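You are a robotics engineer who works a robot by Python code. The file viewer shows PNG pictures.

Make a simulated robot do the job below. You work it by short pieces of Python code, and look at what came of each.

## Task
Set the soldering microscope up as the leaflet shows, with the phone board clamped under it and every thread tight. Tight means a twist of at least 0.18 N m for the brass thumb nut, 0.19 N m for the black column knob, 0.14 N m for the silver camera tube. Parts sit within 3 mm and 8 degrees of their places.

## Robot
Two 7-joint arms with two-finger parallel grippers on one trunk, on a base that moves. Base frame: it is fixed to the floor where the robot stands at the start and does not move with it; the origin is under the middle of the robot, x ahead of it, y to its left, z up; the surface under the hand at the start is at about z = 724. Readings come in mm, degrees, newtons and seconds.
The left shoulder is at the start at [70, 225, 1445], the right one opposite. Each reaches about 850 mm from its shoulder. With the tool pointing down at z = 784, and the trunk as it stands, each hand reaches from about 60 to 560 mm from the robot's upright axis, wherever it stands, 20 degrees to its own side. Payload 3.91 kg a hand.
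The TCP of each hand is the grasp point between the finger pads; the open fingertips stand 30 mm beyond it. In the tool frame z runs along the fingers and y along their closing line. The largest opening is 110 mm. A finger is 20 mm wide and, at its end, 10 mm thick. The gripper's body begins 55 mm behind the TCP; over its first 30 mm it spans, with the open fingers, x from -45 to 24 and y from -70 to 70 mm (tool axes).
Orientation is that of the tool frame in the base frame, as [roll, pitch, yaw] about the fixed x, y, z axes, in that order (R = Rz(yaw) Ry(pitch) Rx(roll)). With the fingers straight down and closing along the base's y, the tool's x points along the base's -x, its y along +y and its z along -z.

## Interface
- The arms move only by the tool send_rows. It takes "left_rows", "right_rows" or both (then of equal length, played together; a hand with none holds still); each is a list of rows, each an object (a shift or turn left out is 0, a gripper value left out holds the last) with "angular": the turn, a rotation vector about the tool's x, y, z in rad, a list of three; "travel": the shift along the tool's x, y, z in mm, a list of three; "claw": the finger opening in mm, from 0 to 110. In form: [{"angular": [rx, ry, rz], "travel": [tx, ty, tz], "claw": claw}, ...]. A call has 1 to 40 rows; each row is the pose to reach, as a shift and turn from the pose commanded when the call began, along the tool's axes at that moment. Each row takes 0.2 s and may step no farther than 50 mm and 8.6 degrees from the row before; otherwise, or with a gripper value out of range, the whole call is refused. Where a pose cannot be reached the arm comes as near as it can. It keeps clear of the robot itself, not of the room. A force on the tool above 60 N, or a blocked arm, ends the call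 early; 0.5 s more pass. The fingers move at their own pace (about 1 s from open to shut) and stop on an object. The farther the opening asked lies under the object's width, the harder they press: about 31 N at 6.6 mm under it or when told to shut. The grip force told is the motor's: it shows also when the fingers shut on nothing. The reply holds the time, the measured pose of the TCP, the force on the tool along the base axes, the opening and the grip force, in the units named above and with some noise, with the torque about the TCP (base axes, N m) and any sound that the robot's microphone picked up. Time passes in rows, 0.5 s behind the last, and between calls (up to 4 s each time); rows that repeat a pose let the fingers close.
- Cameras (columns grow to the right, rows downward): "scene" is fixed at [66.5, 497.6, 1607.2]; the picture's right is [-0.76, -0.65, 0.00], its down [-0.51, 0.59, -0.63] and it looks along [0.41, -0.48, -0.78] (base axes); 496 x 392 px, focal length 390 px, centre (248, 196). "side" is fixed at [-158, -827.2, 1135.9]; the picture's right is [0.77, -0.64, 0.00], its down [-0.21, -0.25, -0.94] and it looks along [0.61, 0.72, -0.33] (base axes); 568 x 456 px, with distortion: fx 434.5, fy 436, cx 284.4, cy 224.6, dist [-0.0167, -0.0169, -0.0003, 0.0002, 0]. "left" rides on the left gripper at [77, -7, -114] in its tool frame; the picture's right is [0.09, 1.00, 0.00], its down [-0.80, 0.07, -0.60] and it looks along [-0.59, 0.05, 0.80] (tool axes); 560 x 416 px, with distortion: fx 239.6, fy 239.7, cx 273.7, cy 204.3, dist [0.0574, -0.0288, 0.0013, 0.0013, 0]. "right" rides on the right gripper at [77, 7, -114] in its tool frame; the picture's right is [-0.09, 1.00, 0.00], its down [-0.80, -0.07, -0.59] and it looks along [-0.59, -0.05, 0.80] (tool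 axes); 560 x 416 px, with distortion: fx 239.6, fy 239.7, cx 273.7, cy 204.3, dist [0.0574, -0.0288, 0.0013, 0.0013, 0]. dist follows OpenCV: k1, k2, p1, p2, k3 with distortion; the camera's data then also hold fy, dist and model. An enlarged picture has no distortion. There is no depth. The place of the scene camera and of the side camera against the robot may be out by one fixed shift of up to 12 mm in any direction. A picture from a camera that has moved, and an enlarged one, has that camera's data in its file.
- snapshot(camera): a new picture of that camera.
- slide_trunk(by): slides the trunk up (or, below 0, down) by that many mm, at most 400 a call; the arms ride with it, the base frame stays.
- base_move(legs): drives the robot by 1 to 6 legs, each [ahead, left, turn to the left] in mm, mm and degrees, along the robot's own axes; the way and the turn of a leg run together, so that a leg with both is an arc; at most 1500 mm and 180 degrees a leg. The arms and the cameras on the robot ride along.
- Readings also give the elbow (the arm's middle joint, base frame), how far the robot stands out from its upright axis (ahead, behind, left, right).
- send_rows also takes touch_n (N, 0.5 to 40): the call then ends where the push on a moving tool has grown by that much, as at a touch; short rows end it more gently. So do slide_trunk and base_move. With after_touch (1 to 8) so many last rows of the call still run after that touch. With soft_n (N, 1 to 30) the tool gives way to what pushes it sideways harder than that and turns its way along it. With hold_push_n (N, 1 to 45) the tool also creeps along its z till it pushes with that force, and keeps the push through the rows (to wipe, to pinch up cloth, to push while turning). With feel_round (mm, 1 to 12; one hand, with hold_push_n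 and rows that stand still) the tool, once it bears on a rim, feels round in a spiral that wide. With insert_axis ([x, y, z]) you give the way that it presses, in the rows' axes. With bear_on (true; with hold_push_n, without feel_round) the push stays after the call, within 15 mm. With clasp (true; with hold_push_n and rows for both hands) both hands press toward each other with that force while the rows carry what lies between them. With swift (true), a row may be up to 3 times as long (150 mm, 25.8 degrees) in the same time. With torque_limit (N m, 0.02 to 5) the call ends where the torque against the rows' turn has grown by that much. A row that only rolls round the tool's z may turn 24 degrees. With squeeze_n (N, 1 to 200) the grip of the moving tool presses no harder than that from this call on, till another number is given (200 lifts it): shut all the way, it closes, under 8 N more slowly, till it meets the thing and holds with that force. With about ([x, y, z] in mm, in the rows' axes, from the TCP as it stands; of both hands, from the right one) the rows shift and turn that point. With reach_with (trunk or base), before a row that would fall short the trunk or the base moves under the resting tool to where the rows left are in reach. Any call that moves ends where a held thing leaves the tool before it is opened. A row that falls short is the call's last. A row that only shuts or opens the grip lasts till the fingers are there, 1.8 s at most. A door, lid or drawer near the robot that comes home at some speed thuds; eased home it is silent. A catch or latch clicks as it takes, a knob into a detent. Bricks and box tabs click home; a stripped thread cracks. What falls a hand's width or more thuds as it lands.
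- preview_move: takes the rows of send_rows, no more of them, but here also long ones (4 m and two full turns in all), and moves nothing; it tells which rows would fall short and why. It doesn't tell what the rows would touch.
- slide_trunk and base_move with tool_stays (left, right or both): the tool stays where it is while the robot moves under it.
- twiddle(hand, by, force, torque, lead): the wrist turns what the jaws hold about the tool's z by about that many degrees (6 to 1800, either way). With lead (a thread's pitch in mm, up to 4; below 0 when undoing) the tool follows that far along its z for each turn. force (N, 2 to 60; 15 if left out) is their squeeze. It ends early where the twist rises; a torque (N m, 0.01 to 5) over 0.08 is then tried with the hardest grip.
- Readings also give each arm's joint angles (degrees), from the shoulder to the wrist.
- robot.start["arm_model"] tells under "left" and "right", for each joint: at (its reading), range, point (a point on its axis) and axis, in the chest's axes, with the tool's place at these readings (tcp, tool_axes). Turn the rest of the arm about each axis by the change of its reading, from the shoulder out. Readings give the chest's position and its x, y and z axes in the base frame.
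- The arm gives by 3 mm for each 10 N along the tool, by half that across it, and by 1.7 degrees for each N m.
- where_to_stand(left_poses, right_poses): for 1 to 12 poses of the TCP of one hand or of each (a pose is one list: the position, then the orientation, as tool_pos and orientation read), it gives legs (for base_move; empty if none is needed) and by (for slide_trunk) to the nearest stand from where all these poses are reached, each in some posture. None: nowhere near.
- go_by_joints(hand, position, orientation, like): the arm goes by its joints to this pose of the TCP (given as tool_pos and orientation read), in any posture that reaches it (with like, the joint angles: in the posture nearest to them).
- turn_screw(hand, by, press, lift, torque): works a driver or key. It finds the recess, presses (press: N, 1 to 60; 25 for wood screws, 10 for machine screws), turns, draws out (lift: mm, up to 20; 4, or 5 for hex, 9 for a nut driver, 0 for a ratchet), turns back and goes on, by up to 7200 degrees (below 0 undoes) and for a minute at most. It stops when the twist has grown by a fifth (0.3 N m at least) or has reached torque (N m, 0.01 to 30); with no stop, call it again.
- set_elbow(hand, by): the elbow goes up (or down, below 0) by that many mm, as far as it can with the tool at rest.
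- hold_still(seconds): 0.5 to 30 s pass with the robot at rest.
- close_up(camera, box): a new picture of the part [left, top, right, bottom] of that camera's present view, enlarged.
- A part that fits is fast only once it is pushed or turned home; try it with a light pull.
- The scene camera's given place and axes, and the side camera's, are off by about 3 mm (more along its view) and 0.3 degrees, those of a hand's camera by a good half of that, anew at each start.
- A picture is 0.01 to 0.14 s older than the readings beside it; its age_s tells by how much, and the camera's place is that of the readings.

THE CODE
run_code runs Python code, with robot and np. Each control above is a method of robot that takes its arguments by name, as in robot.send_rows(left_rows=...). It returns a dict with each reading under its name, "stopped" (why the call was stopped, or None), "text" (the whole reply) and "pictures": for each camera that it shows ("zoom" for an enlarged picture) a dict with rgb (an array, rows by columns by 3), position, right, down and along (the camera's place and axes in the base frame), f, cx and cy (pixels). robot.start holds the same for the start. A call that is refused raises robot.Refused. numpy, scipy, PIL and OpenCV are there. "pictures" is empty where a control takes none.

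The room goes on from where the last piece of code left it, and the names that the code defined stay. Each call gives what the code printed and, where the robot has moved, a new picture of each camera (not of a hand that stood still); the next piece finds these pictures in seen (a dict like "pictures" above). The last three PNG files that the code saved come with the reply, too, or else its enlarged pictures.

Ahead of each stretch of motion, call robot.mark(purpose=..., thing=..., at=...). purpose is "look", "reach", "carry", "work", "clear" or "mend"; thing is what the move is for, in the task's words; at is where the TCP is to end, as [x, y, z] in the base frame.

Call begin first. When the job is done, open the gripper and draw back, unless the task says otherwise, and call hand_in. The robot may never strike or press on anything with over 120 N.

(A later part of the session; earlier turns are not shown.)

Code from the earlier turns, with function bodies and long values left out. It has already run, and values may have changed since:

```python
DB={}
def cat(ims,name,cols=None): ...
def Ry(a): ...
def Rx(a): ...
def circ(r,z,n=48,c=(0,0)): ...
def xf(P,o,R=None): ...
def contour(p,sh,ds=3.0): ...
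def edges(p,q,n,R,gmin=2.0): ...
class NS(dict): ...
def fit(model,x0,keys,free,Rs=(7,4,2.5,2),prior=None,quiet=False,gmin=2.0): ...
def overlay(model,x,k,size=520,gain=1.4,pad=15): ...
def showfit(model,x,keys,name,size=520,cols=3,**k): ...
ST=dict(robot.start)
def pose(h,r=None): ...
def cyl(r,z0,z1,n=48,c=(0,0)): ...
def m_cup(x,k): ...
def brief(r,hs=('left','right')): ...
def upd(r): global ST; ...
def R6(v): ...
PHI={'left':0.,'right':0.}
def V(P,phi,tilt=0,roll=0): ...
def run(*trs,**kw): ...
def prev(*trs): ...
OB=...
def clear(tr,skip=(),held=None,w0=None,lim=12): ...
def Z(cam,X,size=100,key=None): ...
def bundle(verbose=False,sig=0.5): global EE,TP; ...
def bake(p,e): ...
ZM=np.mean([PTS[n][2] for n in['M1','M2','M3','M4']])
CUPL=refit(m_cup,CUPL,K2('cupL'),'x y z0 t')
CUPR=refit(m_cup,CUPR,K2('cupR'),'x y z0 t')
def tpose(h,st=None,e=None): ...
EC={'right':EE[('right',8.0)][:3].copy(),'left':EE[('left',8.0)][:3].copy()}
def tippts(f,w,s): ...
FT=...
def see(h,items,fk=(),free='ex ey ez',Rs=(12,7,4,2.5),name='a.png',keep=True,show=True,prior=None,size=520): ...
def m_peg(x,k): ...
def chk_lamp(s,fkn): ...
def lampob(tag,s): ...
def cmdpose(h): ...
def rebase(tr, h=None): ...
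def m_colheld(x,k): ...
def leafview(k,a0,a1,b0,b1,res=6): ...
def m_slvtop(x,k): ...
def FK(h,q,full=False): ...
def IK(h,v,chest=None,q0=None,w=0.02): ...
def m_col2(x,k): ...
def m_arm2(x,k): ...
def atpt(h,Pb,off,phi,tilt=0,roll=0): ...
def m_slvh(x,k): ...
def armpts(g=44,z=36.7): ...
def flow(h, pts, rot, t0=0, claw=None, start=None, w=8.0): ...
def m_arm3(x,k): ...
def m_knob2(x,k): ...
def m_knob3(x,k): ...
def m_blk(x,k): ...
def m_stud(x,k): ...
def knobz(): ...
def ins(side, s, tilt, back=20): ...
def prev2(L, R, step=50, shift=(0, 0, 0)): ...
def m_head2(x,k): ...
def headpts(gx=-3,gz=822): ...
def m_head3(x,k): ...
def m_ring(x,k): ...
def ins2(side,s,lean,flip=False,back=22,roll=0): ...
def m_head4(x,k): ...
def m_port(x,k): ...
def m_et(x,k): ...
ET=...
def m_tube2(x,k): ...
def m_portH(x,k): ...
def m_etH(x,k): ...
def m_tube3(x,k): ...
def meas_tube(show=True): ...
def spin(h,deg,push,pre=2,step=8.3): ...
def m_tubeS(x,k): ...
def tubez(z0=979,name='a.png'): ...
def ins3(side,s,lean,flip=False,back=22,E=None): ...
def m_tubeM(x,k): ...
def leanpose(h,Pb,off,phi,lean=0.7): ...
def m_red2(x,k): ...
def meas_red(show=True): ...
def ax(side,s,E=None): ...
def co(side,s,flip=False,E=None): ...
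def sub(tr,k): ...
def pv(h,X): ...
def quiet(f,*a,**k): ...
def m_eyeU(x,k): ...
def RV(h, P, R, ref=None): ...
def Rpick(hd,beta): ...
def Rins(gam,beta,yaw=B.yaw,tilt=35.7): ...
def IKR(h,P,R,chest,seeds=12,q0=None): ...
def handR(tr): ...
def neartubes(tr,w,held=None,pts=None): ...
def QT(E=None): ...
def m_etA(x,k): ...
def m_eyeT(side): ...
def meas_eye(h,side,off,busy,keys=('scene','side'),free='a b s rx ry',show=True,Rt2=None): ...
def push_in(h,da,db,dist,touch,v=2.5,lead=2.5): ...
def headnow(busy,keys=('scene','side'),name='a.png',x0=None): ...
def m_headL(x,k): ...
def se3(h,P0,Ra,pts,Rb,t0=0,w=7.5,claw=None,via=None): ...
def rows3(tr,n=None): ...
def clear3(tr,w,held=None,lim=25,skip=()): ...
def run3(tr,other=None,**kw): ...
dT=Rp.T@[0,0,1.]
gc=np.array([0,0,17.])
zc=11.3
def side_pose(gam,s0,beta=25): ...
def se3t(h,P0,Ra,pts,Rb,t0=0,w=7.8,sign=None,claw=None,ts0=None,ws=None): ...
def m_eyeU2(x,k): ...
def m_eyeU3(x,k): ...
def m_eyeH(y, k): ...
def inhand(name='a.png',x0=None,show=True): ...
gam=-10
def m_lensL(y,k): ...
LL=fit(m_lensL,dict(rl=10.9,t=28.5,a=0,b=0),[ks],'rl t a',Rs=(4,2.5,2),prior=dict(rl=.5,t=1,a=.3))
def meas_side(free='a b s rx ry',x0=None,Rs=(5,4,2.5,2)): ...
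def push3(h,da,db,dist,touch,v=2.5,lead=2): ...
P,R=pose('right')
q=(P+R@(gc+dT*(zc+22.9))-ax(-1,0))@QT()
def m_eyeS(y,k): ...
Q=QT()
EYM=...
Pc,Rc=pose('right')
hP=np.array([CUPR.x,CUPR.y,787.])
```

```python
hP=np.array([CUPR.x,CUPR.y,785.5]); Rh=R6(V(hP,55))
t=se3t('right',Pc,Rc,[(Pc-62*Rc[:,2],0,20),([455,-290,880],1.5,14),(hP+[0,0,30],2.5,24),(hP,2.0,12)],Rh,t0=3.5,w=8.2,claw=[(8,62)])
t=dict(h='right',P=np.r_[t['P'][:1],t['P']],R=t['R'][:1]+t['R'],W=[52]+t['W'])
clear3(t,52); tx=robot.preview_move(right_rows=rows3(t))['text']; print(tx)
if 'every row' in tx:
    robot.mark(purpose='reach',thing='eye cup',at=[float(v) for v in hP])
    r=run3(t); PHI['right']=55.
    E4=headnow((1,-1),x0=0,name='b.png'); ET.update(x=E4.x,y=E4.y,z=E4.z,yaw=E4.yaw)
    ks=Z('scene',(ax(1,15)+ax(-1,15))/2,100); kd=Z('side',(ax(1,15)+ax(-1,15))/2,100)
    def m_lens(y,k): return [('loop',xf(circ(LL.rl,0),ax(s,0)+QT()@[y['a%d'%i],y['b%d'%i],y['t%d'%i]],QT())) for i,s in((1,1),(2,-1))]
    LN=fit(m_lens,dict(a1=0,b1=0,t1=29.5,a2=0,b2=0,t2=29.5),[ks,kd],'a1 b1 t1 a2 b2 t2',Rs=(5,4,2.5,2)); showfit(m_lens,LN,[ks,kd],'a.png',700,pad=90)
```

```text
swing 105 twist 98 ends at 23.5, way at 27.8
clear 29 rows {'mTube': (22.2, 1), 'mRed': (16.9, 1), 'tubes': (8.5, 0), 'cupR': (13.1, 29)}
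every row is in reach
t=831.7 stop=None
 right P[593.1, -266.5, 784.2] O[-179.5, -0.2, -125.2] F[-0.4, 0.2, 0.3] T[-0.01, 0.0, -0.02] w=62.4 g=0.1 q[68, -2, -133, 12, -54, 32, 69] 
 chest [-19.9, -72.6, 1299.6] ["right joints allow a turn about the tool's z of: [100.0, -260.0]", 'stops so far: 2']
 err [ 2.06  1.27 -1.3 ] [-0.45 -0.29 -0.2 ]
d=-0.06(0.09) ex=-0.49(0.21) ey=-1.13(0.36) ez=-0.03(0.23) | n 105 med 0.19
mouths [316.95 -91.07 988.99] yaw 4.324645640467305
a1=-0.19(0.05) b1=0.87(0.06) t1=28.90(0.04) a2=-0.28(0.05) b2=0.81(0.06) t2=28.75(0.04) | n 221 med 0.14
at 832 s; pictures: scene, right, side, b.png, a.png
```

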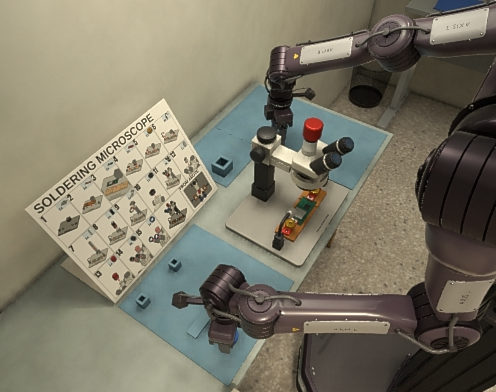

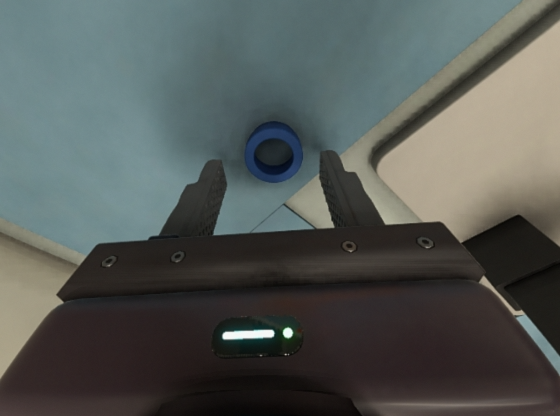

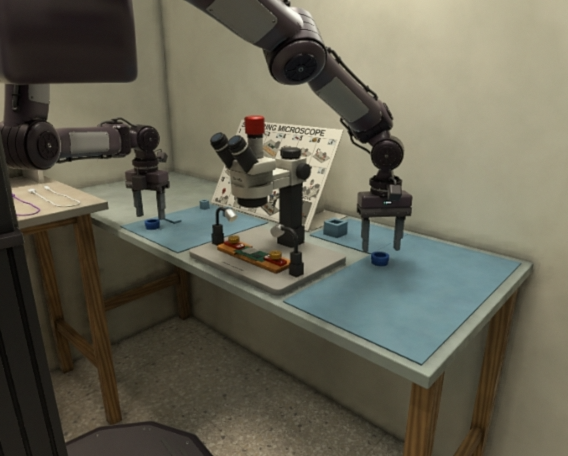

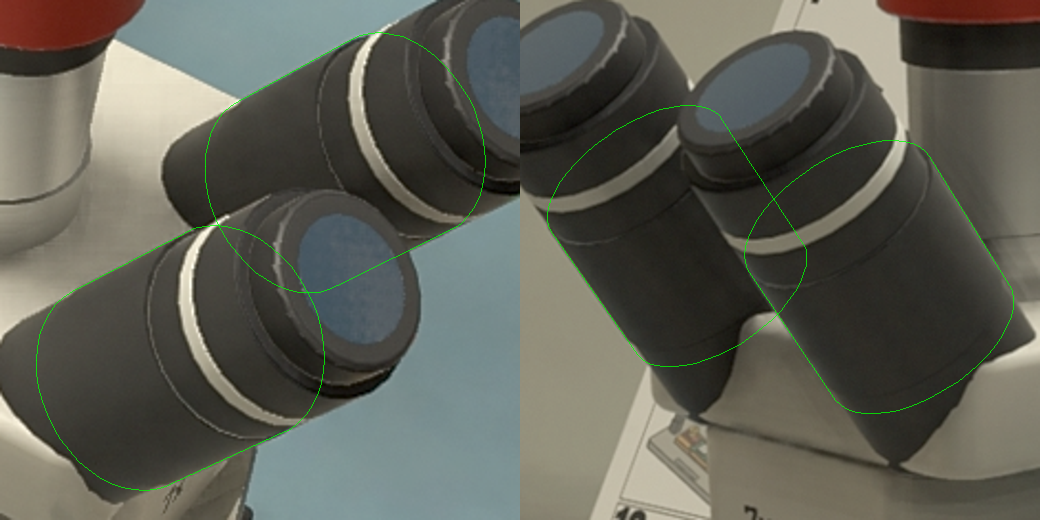

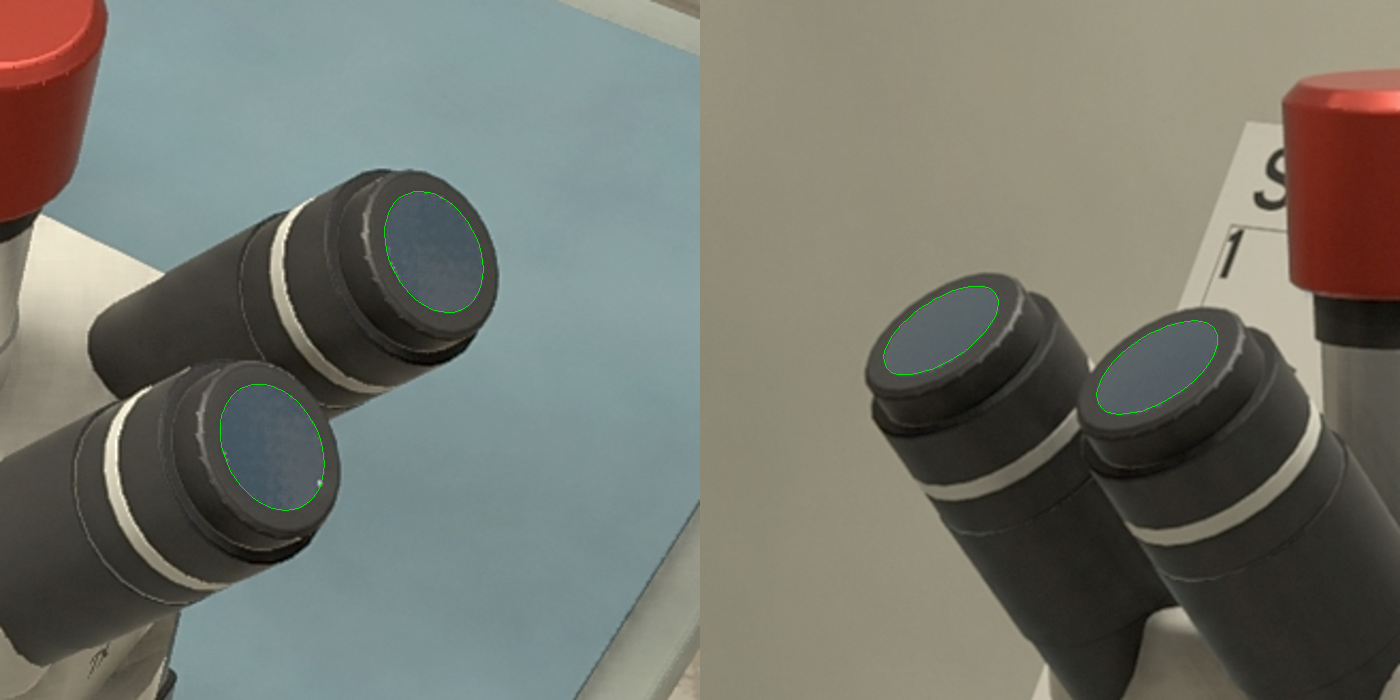

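```python
sh_=QT()@[-0.23,0.84,0]; ET.update(x=ET.x+sh_[0],y=ET.y+sh_[1],z=ET.z+sh_[2])
robot.mark(purpose='reach',thing='eye cups',at=[float(CUPR.x),float(CUPR.y),758.5])
r=upd(robot.slide_trunk(by=-25.5)); brief(r)
def cupoff(h,C,name):
    k=Z(h,[C.x,C.y,735],100); P=pose(h)[0]; f=[Z('side',P+[0,0,-25],130)]
    EC[h]=np.zeros(3); y=see(h,[(m_cup,C,[k])],fk=f,name=name,prior=dict(ex=1.5,ey=1.5,ez=.7,rx=.05,ry=.05,rz=.05),size=450)
    Pt,Rt=tpose(h); o=(np.array([C.x,C.y,ZM])-Pt)@Rt; print(h,'cup bottom in tool',o); return o
oCR=cupoff('right',CUPR,'a.png'); oCL=cupoff('left',CUPL,'b.png')
```

```text
t=832.7 stop=None
 left P[290.0, 296.1, 758.4] O[179.9, 0.2, 29.9] F[-0.2, 0.1, 0.6] T[0.0, -0.04, 0.04] w=61.6 g=0.0 q[-14, -9, 36, 105, -32, -88, -156]
 right P[594.4, -266.9, 761.5] O[-179.4, -0.2, -125.2] F[1.2, 0.2, -0.2] T[0.04, 0.04, -0.01] w=62.4 g=0.0 q[68, -2, -135, 13, -52, 32, 70] 
 chest [-20.2, -71.5, 1276.4] ['stops so far: 2']
ex=2.13(0.85) ey=1.87(0.63) ez=-3.29(0.49) | n 95 med 0.20
ex=-1.19(0.02) ey=-0.23(0.03) ez=-2.03(0.06) | n 600 med 0.46
true tool [ 593.21 -267.13  759.47] phi 54.80
right cup bottom in tool [ 1.65  1.79 36.63]
ex=-0.71(0.29) ey=-0.19(0.70) ez=-0.28(0.27) | n 83 med 0.24
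ex=-1.20(0.03) ey=-0.89(0.02) ez=0.00(0.05) | n 576 med 0.30
true tool [288.8  295.21 758.4 ] phi -150.10
left cup bottom in tool [ 1.79  2.03 35.56]
at 833 s; pictures: scene, right, left, side, a.png, b.png
```

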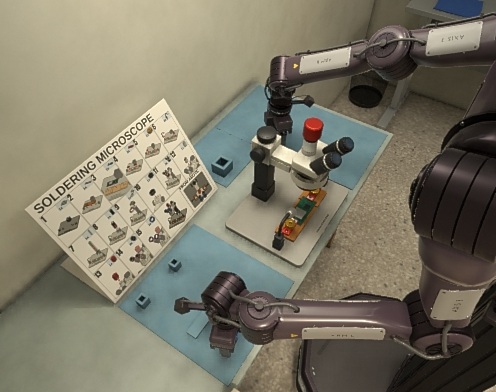

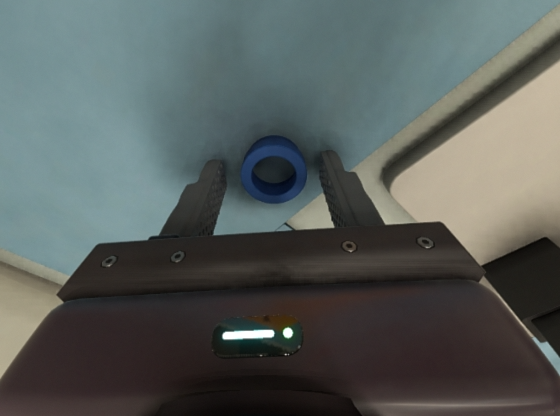

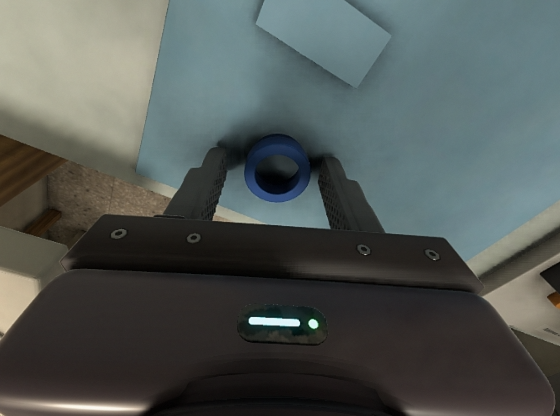

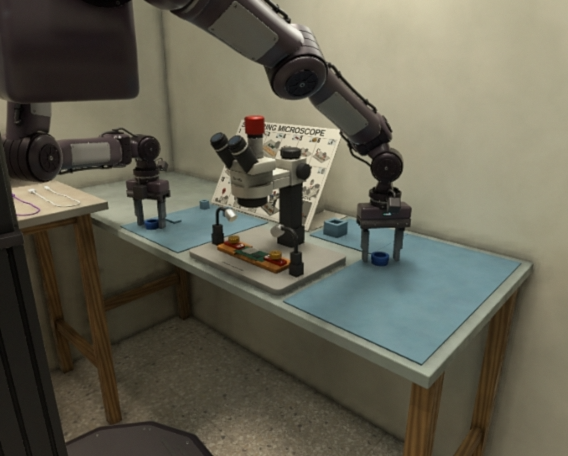

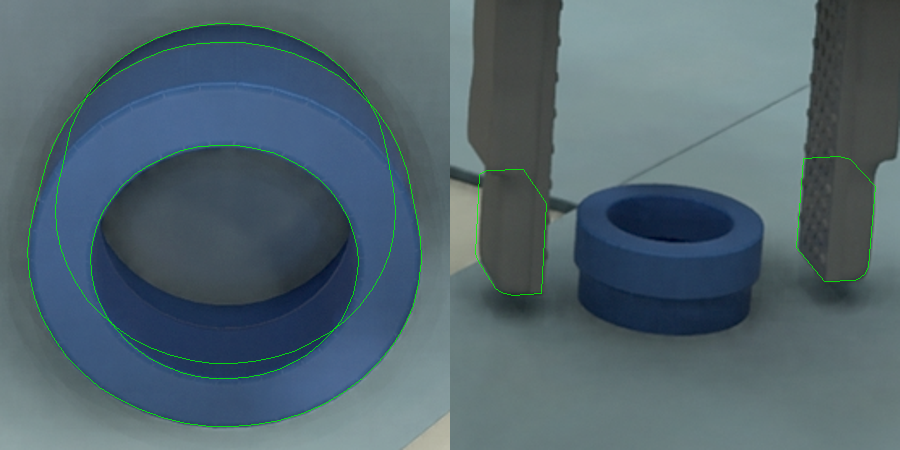

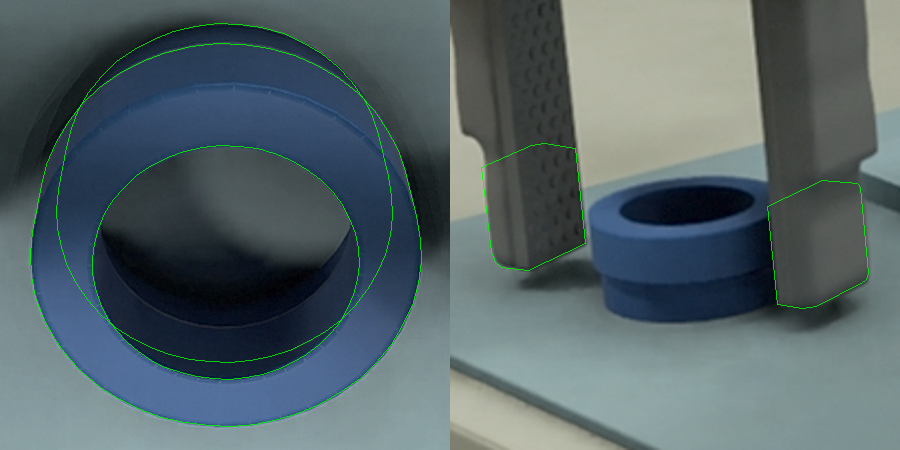

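```python
mk=lambda o:[dict(travel=[float(o[0])*.9,float(o[1])*.9,0.]),dict(travel=[float(o[0])*.9,float(o[1])*.9,0.]),dict(travel=[float(o[0])*.9,float(o[1])*.9,0.],claw=0)]
r=upd(robot.send_rows(left_rows=mk(oCL),right_rows=mk(oCR),squeeze_n=18)); brief(r)
CUP=NS(CUPL,x=0,y=0,r=20.6,z0=733.2,t=743.5,ri=14.03,r2=18.75)
def cup_inhand(h,o0,name=None,free='x y z'):
    P,R=pose(h); k=Z(h,P+R@[0,0,25],100); bake(DB[k],np.zeros(6))
    def m(y,k):
        Q=R@np.diag([1,-1,-1])@Ry(y.b); o=P+R@[y.x,y.y,y.z]
        return [(s[0],xf(s[1]-[0,0,ZM],o,Q),(lambda X,q,p:((X-o)@Q)[:,2]<6) if i==2 else None) for i,s in enumerate(m_cup(CUP,k))]
    y=fit(m,dict(x=o0[0],y=o0[1],z=o0[2],b=0),[k],free,Rs=(14,7,4,2),prior=dict(x=2,y=1,z=.5,b=1))
    return np.array([y.x,y.y,y.z]),overlay(m,y,k,450,pad=60)
oCR,i1=cup_inhand('right',[0,0,36.6]); oCL,i2=cup_inhand('left',[0,0,35.6]); cat([i1,i2],'a.png')
```

```text
t=835.6 stop=None
 left P[292.2, 292.4, 757.8] O[180.0, 0.2, 29.9] F[0.0, -0.3, 1.3] T[-0.03, -0.01, 0.01] w=39.1 g=17.8 q[-14, -9, 35, 105, -31, -88, -155]
 right P[592.4, -265.7, 760.4] O[-179.5, -0.3, -125.2] F[-0.4, -1.2, 2.3] T[-0.05, 0.0, -0.05] w=39.7 g=17.6 q[69, 0, -133, 17, -53, 30, 71] 
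 chest [-21.2, -72.0, 1276.1] ["left joints allow a turn about the tool's z of: [60.0, -360.0]", "right joints allow a turn about the tool's z of: [100.0, -260.0]", 'stops so far: 2']
x=1.51(0.04) y=-0.02(0.02) z=37.20(0.07) | n 499 med 0.41
x=-0.35(0.04) y=-0.03(0.02) z=34.01(0.06) | n 496 med 0.41
at 836 s; pictures: scene, right, left, side, a.png
```

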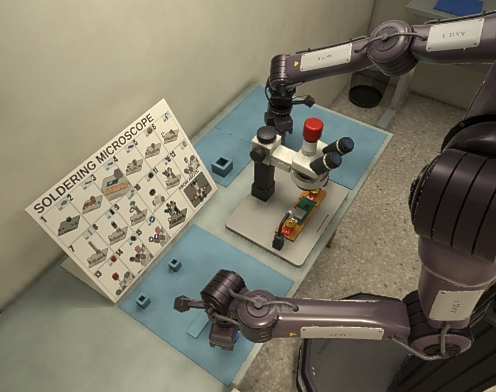

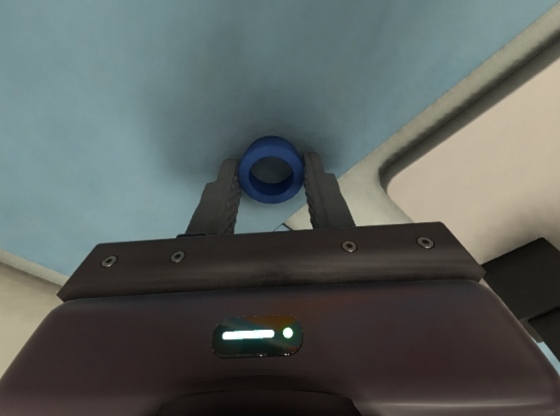

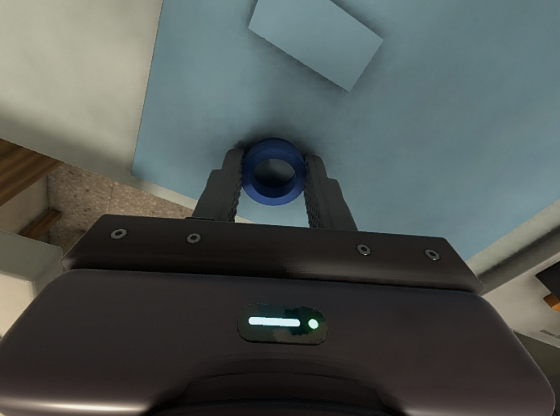

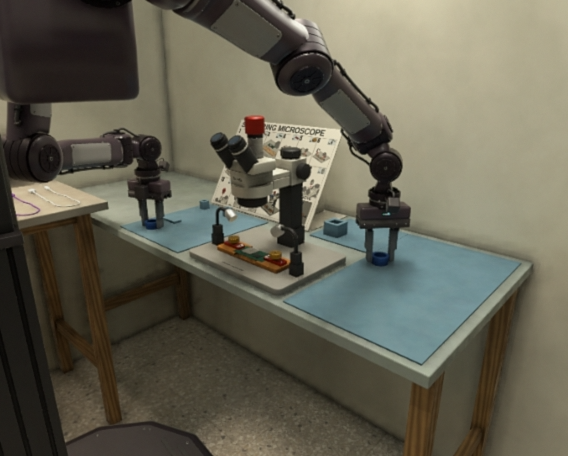

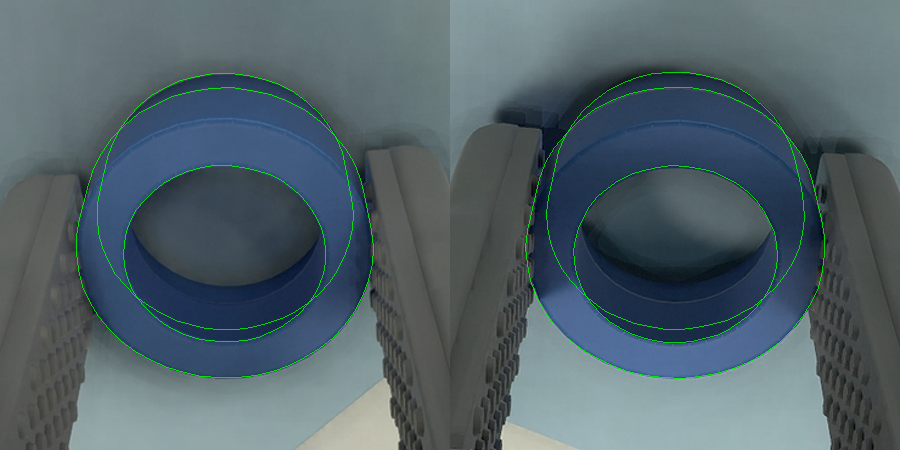

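```python
a_,i1=cup_inhand('right',oCR); b_,i2=cup_inhand('left',oCL)
if abs(a_[0]-oCR[0])<.5 and abs(b_[0]-oCL[0])<.5:
    robot.mark(purpose='carry',thing='eye cups',at=[float(v) for v in ax(1,70)])
    r=upd(robot.slide_trunk(by=167)); brief(r); OB.pop('cupR',None); OB.pop('cupL',None)
    oCR,i1=cup_inhand('right',oCR); oCL,i2=cup_inhand('left',oCL)
    def cpose(side,s,flip,off):
        v=co(side,s,flip); v[:3]-=R6(v)@off; return v
    heldC=lambda o:np.r_[cyl(20.6,-20.7,-10,20),circ(18.7,0,20)]+o
    e1=cpose(1,28.8+6,True,oCL); e0=cpose(1,28.8+17,True,oCL)
    tL=flow('left',[(e0[:3]+[-8,100,0],0,28),(e0,2.5,22),(e1,1.6,6)],e1[3:],w=4.5)
    clear(tL,held=heldC(oCL),lim=25); print(neartubes(tL,40,pts=EYM),neartubes(tL,40,heldC(oCL),pts=EYM)); prev(tL)
    f1=cpose(-1,28.8+6,False,oCR); f0=cpose(-1,28.8+17,False,oCR)
    tR=flow('right',[([400,-290,1000],0,28),(f0[:3]+[5,-90,0],2.5,26),(f0,2.5,22),(f1,1.6,6)],f1[3:],w=4.5)
    clear(tR,held=heldC(oCR),lim=25); print(neartubes(tR,40,pts=EYM),neartubes(tR,40,heldC(oCR),pts=EYM)); print(pv('right',np.r_[tR['X'],[cpose(-1,s,False,oCR) for s in(21,45)]]))
```

```text
x=1.51(0.04) y=-0.02(0.02) z=37.21(0.07) | n 499 med 0.40
x=-0.33(0.04) y=-0.04(0.02) z=34.00(0.06) | n 499 med 0.41
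t=838.2 stop=None
 left P[292.4, 293.0, 925.1] O[-179.9, 0.2, 29.9] F[0.3, 0.4, -0.2] T[0.0, -0.02, 0.02] w=39.1 g=17.8 q[-14, -9, 36, 105, -33, -88, -154]
 right P[591.0, -266.5, 925.4] O[-179.7, -0.1, -125.1] F[0.3, -0.2, 0.2] T[0.0, 0.0, 0.0] w=39.7 g=17.8 q[69, 0, -130, 17, -54, 28, 69] 
 chest [-19.9, -72.1, 1440.1] ['stops so far: 2']
x=1.32(0.04) y=-0.04(0.02) z=37.51(0.07) | n 484 med 0.42
x=-0.33(0.04) y=-0.04(0.02) z=33.97(0.07) | n 497 med 0.43
turn ends at row 12.3, way at 19.3
clear left 20 rows {}
(11.5, 20) (6.8, 20)
20 rows: every row is in reach
turn ends at row 16.3, way at 21.9
clear right 22 rows {}
(14.8, 22) (6.8, 22)
every row is in reach
at 838 s; pictures: scene, right, left, side, 1170_zoom.png, 1173_zoom.png, 1175_zoom.png
```

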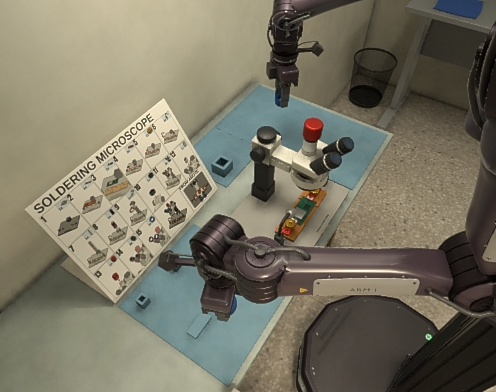

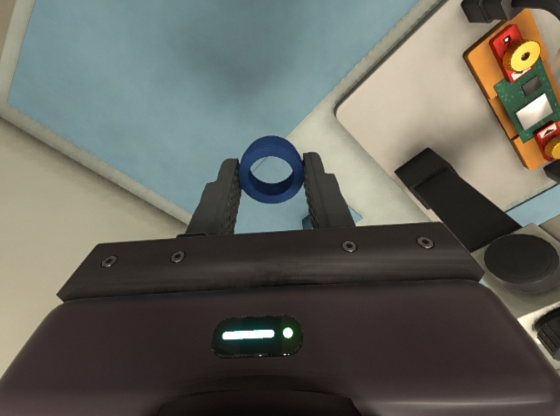

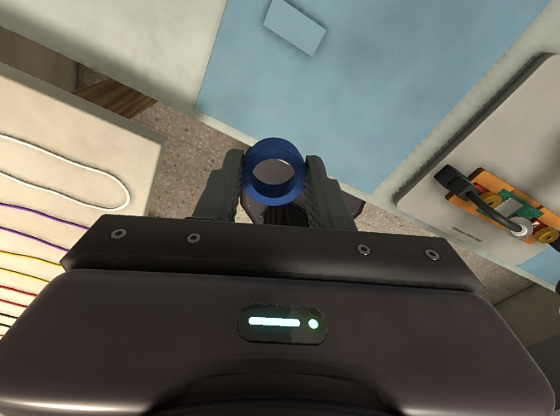

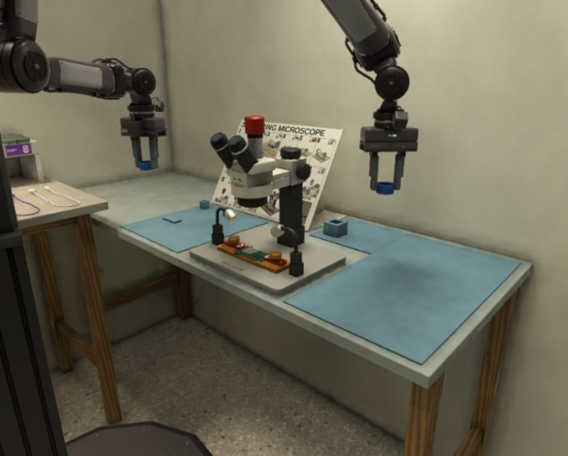

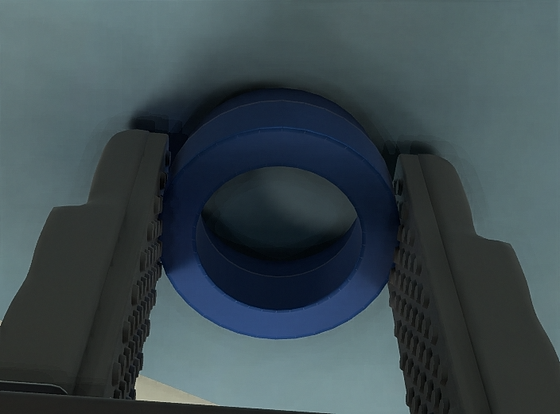

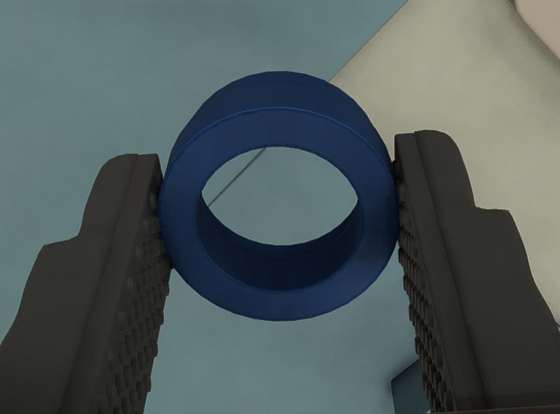

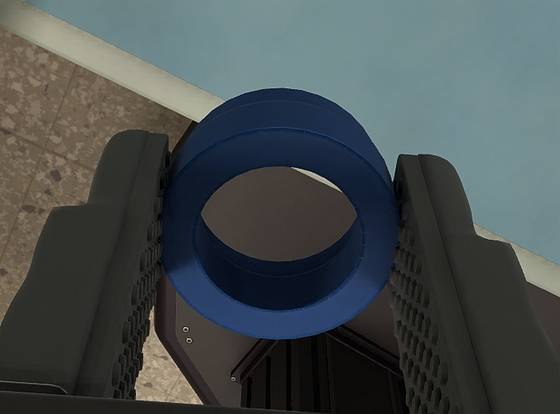

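```python
robot.mark(purpose='carry',thing='eye cup',at=[float(v) for v in e1[:3]])
r=run(tL)
def m_cupT(side):
    def m(y,k):
        Q=QT()@Ry(y.ry)@Rx(y.rx); o=ax(side,0)+QT()@[y.a,y.b,y.s]; T=lambda P:xf(P,o,Q); L=lambda X:(X-o)@Q
        return [('hull',T(cyl(20.6,10.4,20.7)),lambda X,q,p:abs(L(X)[:,1])<17),('hull',T(cyl(18.75,0,10.4)),lambda X,q,p:(L(X)[:,2]<7)&(abs(L(X)[:,1])<16)),('loop',T(circ(14.03,20.7)))]
    return m
def m_lensO(side): return lambda x,k:[('loop',xf(circ(LL.rl,28.82),ax(side,0),QT()))]
def meas_cup(h,side,off,cams=('scene','side'),free='a b s rx ry',other=True):
    M=ax(side,35); ks=[Z(c_,M,110) for c_ in cams]; kl=Z(h,(M+ax(-side,25))/2,190)
    its=[(m_etA,NS(ET,busy=(1,-1)),[kl])]+([(m_lensO(-side),ET,[kl])] if other else [])
    EC[h]=np.zeros(3); e=see(h,its,show=False,prior=dict(ex=1,ey=1,ez=1,rx=.05,ry=.05,rz=.05))
    Pt,Rt=tpose(h); q=(Pt+Rt@off-ax(side,0))@QT(); dd=-Rt[:,2]@QT(); print('by tool',q,np.degrees(dd[:2]))
    m=m_cupT(side); y=fit(m,dict(a=q[0],b=q[1],s=q[2],rx=-np.degrees(dd[1]),ry=np.degrees(dd[0])),ks+[kl],free,prior=dict(a=2,b=2,s=2,rx=.7,ry=.7))
    cat([overlay(lambda x,k:m(y,k)+m_etA(NS(ET,busy=(1,-1)),k)+m_lensO(-side)(0,k),y,k,540) for k in ks+[kl]],'a.png',3); return y
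y=meas_cup('left',1,oCL)
```

```text
t=844.0 stop=None
 left P[275.6, -65.6, 1046.0] O[179.9, -35.6, 4.3] F[0.5, -0.2, 0.1] T[0.02, 0.0, 0.01] w=39.1 g=17.4 q[55, 21, -124, 122, 45, -99, -100] 
 chest [-19.8, -72.6, 1441.6] ["left joints allow a turn about the tool's z of: [130.0, -60.0]", 'stops so far: 2']
 err left [ 0.8  -1.19  1.09 -0.02  0.07  0.1 ]
ex=2.61(0.11) ey=0.87(0.09) ez=-5.51(0.28) | n 63 med 0.36
true tool [ 278.21  -64.73 1040.49] phi -175.70
by tool [ 0.12 -0.64 29.24] [0.07 0.11]
a=0.46(0.06) b=-0.59(0.07) s=29.37(0.07) rx=-0.05(0.22) ry=-0.72(0.16) | n 307 med 0.30
at 844 s; pictures: scene, left, side, a.png
```

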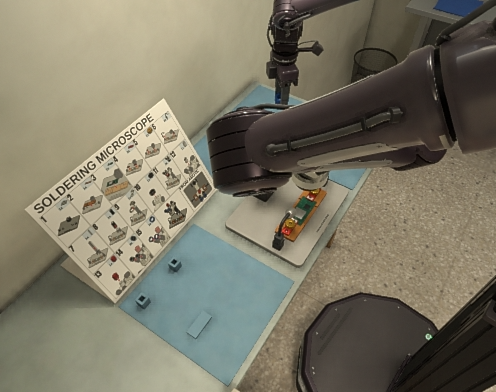

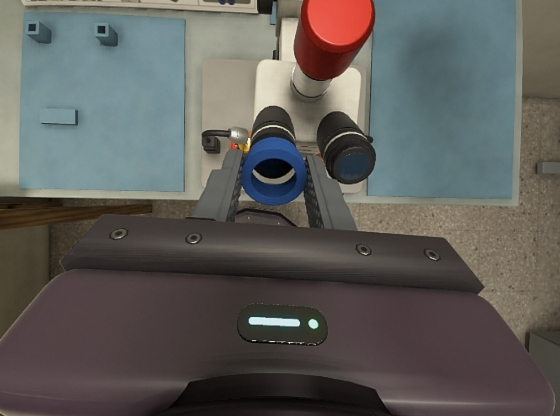

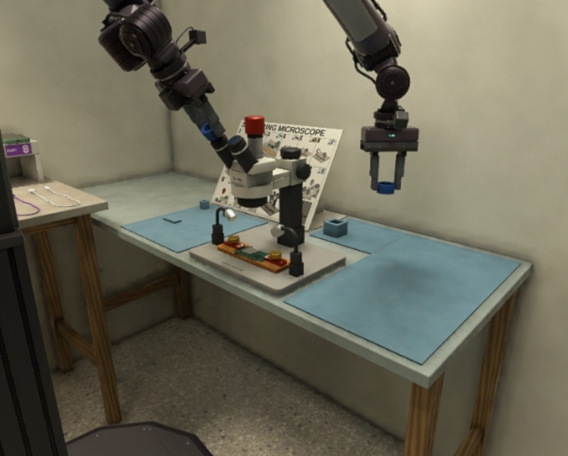

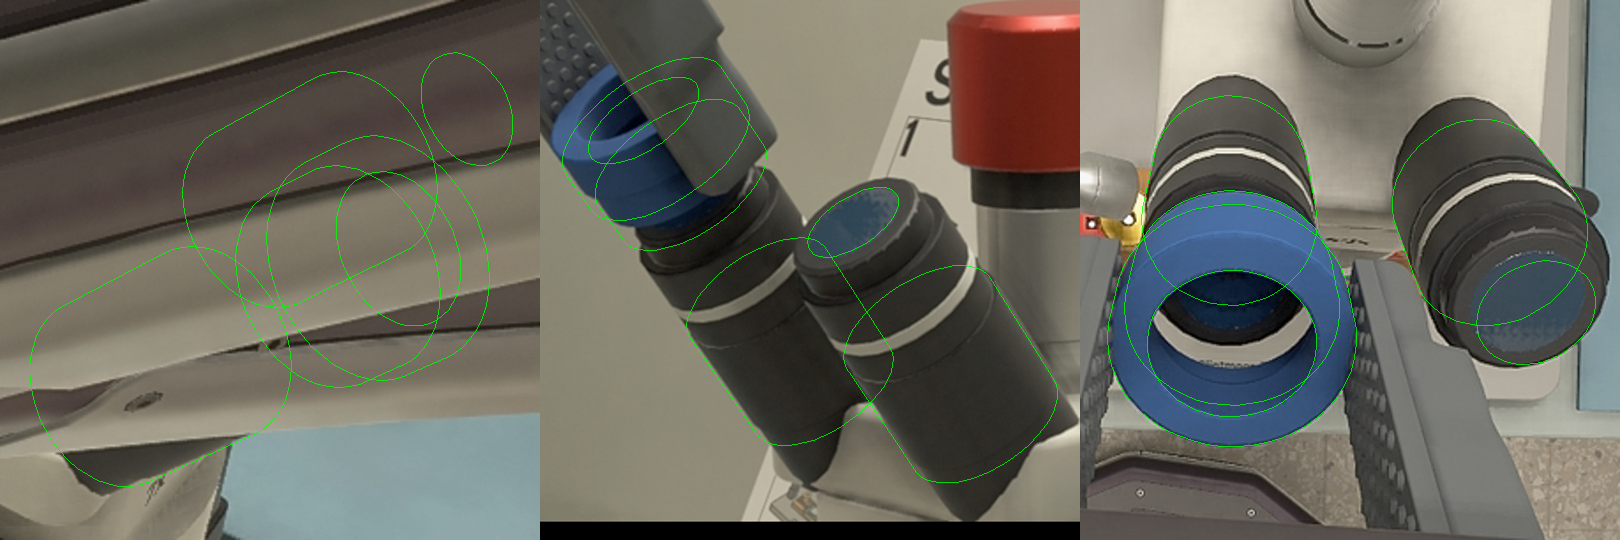

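```python
def meas_cup(h,side,off,cams=('side',),free='a b s',other=True,Rs=(5,3,2)):
    M=ax(side,35); ks=[Z(c_,M,110) for c_ in cams]; kl=Z(h,(M+ax(-side,25))/2,190)
    its=[(m_etA,NS(ET,busy=(1,-1)),[kl])]+([(m_lensO(-side),ET,[kl])] if other else [])
    EC[h]=np.zeros(3); e=see(h,its,fk=ks[:1],show=False,Rs=Rs,prior=dict(ex=1,ey=1,ez=.5,rx=.05,ry=.05,rz=.05))
    Pt,Rt=tpose(h); q=(Pt+Rt@off-ax(side,0))@QT(); dd=-Rt[:,2]@QT(); print('by tool',q,np.degrees(dd[:2]))
    m=m_cupT(side); y=fit(m,dict(a=q[0],b=q[1],s=q[2],rx=-np.degrees(dd[1]),ry=np.degrees(dd[0])),ks+[kl],free,prior=dict(a=2,b=2,s=2,rx=.7,ry=.7),Rs=Rs)
    cat([overlay(lambda x,k:m(y,k)+m_etA(NS(ET,busy=(1,-1)),k)+m_lensO(-side)(0,k),y,k,min(750,1650//(len(ks)+1))) for k in ks+[kl]],'a.png',len(ks)+1); return y
y=meas_cup('left',1,oCL)
```

```text
ex=2.05(0.97) ey=4.31(1.58) ez=-0.70(0.26) | n 105 med 0.25
ex=1.48(0.07) ey=3.37(0.10) ez=-0.56(0.06) | n 149 med 0.31
true tool [ 277.08  -62.23 1045.44] phi -175.70
by tool [ 2.24  1.93 33.81] [0.07 0.11]
a=2.29(0.03) b=1.97(0.04) s=33.68(0.05) | n 322 med 0.32
at 844 s; pictures: a.png
```

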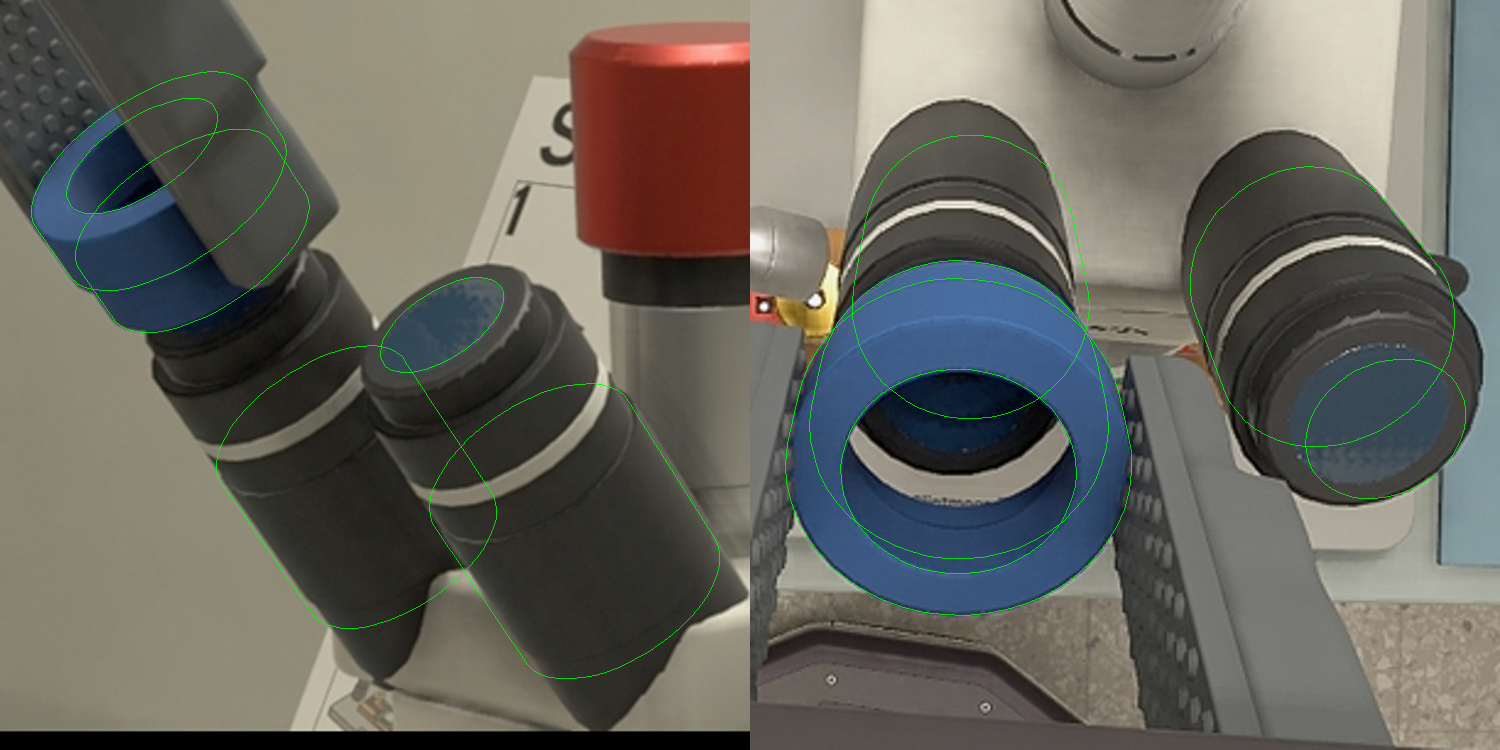

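```python
def m_stack(sides):
    def m(x,k):
        S=[]
        for s in(1,-1):
            o=ax(s,0);Q=QT();L=lambda X,o=o,Q=Q:(X-o)@Q
            S.append(('hull',xf(cyl(18.44,-30,0),o,Q),lambda X,q,p,L=L:(L(X)[:,2]>-22)&(L(X)[:,2]<-1)))
            if s in sides:
                S.append(('loop',xf(circ(LL.rl,28.82),o,Q)))
                S.append(('hull',xf(cyl(17.9,0,21.8),o,Q),lambda X,q,p,L=L:(L(X)[:,2]>1)&(L(X)[:,2]<21)))
        return S
    return m
def see_multi(h,mod,kl,fks,starts,Rs=(5,3,2)):
    P,Rt=pose(h); w=ST[h+'_grip_width']; bake(DB[kl],np.zeros(6))
    def m(y,k):
        e=np.array([y.ex,y.ey,y.ez])
        if k in fks: return [('hull',xf(tippts(FT,w,s),P+e,Rt),lambda X,q,p:((X-P-e)@Rt)[:,2]>11) for s in(1,-1)]
        return [(sh[0],sh[1]-e,(lambda X,q,p,f=sh[2]:f(X+e,q,p)) if len(sh)>2 else None) for sh in mod(None,k)]
    out=[]
    for s0 in starts:
        y=fit(m,dict(ex=s0[0],ey=s0[1],ez=s0[2]),[kl]+fks,'ex ey ez',Rs=Rs,prior=dict(ex=2,ey=2,ez=2),quiet=True); n=0;tot=0
        for sh in m(y,kl):
            c=contour(DB[kl],sh)
            if c is None or len(c[0])==0: continue
            d,ok=edges(DB[kl],c[3],c[4],2.); n+=(ok&(abs(d)<.8)).sum(); tot+=len(d)
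        out.append((round(n/tot,2),np.round([y.ex,y.ey,y.ez],2)))
    out.sort(key=lambda o:-o[0]); print(out[:5]); e=np.r_[out[0][1],0,0,0]; bake(DB[kl],e); EC[h]=e[:3].copy(); EE[(h,ST['time'])]=e
def meas_cup(h,side,off,cams=('side',),free='a b s',other=True,Rs=(5,3,2)):
    M=ax(side,35); ks=[Z(c_,M,110) for c_ in cams]; kl=Z(h,(M+ax(-side,25))/2,190); mod=m_stack((-side,) if other else ())
    see_multi(h,mod,kl,ks[:1],[(a,b,-.4) for a in(-1.5,0,1.5) for b in(-1.5,0,1.5)])
    Pt,Rt=tpose(h); q=(Pt+Rt@off-ax(side,0))@QT(); dd=-Rt[:,2]@QT(); print('by tool',q,np.degrees(dd[:2]))
    m=m_cupT(side); y=fit(m,dict(a=q[0],b=q[1],s=q[2],rx=-np.degrees(dd[1]),ry=np.degrees(dd[0])),ks+[kl],free,prior=dict(a=2,b=2,s=2,rx=.7,ry=.7),Rs=Rs)
    cat([overlay(lambda x,k:m(y,k)+mod(0,k),y,k,min(750,1650//(len(ks)+1))) for k in ks+[kl]],'a.png',len(ks)+1); return y
y=meas_cup('left',1,oCL)
```

```text
[(np.float64(0.85), array([-0.29,  0.72, -0.16])), (np.float64(0.85), array([-0.3 ,  0.73, -0.16])), (np.float64(0.85), array([-0.29,  0.72, -0.17])), (np.float64(0.85), array([-0.29,  0.72, -0.17])), (np.float64(0.85), array([-0.3 ,  0.73, -0.16]))]
by tool [ 0.88 -0.57 35.28] [0.07 0.11]
a=0.93(0.03) b=-0.57(0.03) s=35.11(0.04) | n 320 med 0.30
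at 844 s; pictures: a.png
```

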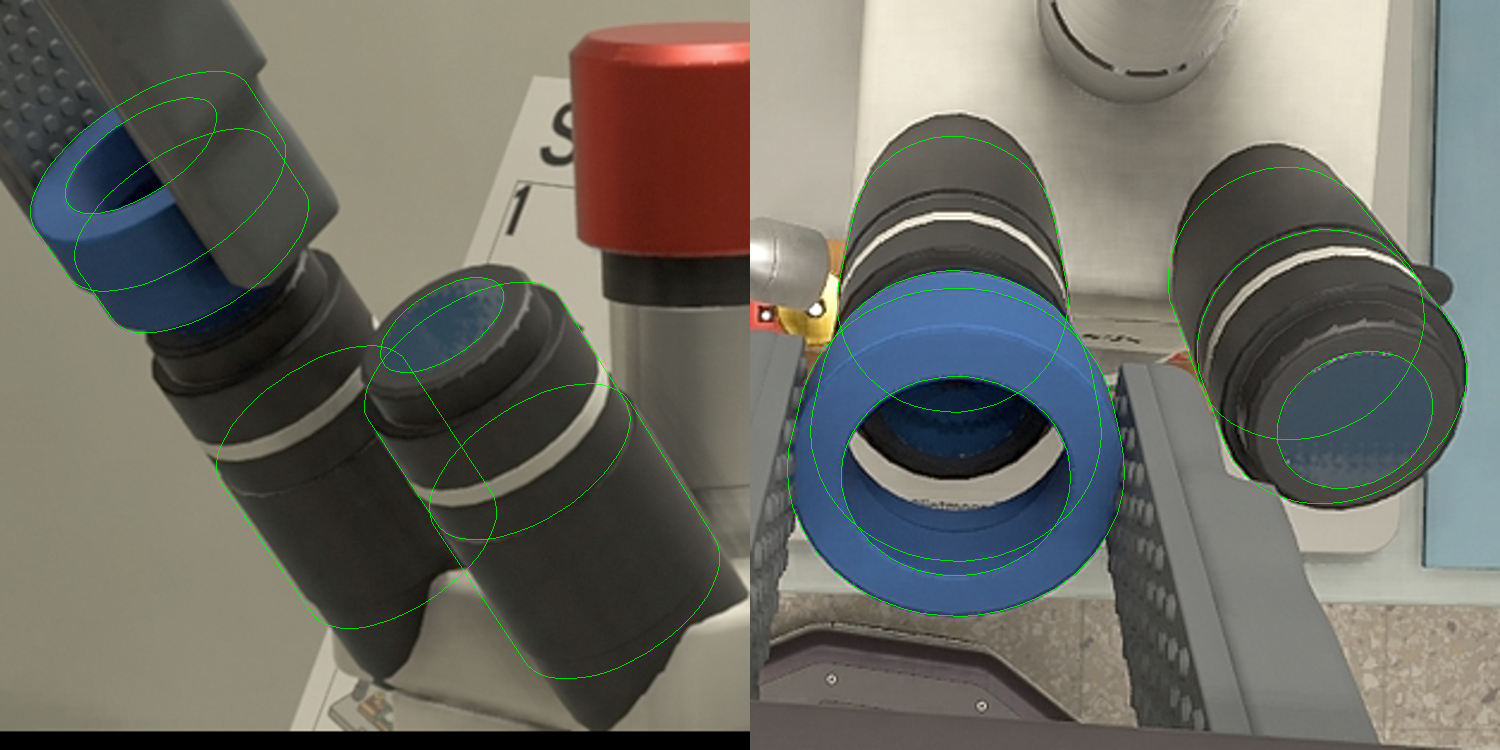

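```python
robot.mark(purpose='carry',thing='eye cup',at=[float(v) for v in ax(1,56)])
r=push3('left',-0.8,0.55,20,9,v=1.6,lead=2)
y=meas_cup('left',1,oCL)
```

```text
t=847.3 stop=stopped in row 13 (left hand): the force on the tool changed by as much as was asked; the commanded pose now lies on the row's line, as far along as the tool got
 left P[282.2, -63.3, 1033.2] O[179.9, -35.6, 4.4] F[-1.5, -0.6, 1.5] T[0.04, -0.02, 0.01] w=39.1 g=17.8 q[53, 22, -122, 120, 45, -96, -101] 
 chest [-20.3, -72.6, 1441.5] ["left joints allow a turn about the tool's z of: [140.0, -70.0]", 'heard: snap', 'stops so far: 2', "stopped in row 13 (left hand): the force on the tool changed by as much as was asked; the commanded pose now lies on the row's line, as far along as the tool got"]
 err [-4.34  0.92  3.91] [-0.   0.   0.1]
went [ -1.98   1.8  -14.34] F [-0.38 -0.49  2.12]
[(np.float64(0.89), array([ 0.26, -0.44,  0.72])), (np.float64(0.89), array([ 0.26, -0.44,  0.73])), (np.float64(0.89), array([ 0.26, -0.44,  0.72])), (np.float64(0.89), array([ 0.26, -0.44,  0.73])), (np.float64(0.89), array([ 0.26, -0.44,  0.73]))]
by tool [-0.21  0.06 21.39] [0.07 0.06]
a=-0.17(0.03) b=0.09(0.04) s=21.21(0.04) | n 300 med 0.26
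at 847 s; pictures: scene, left, side, a.png
```

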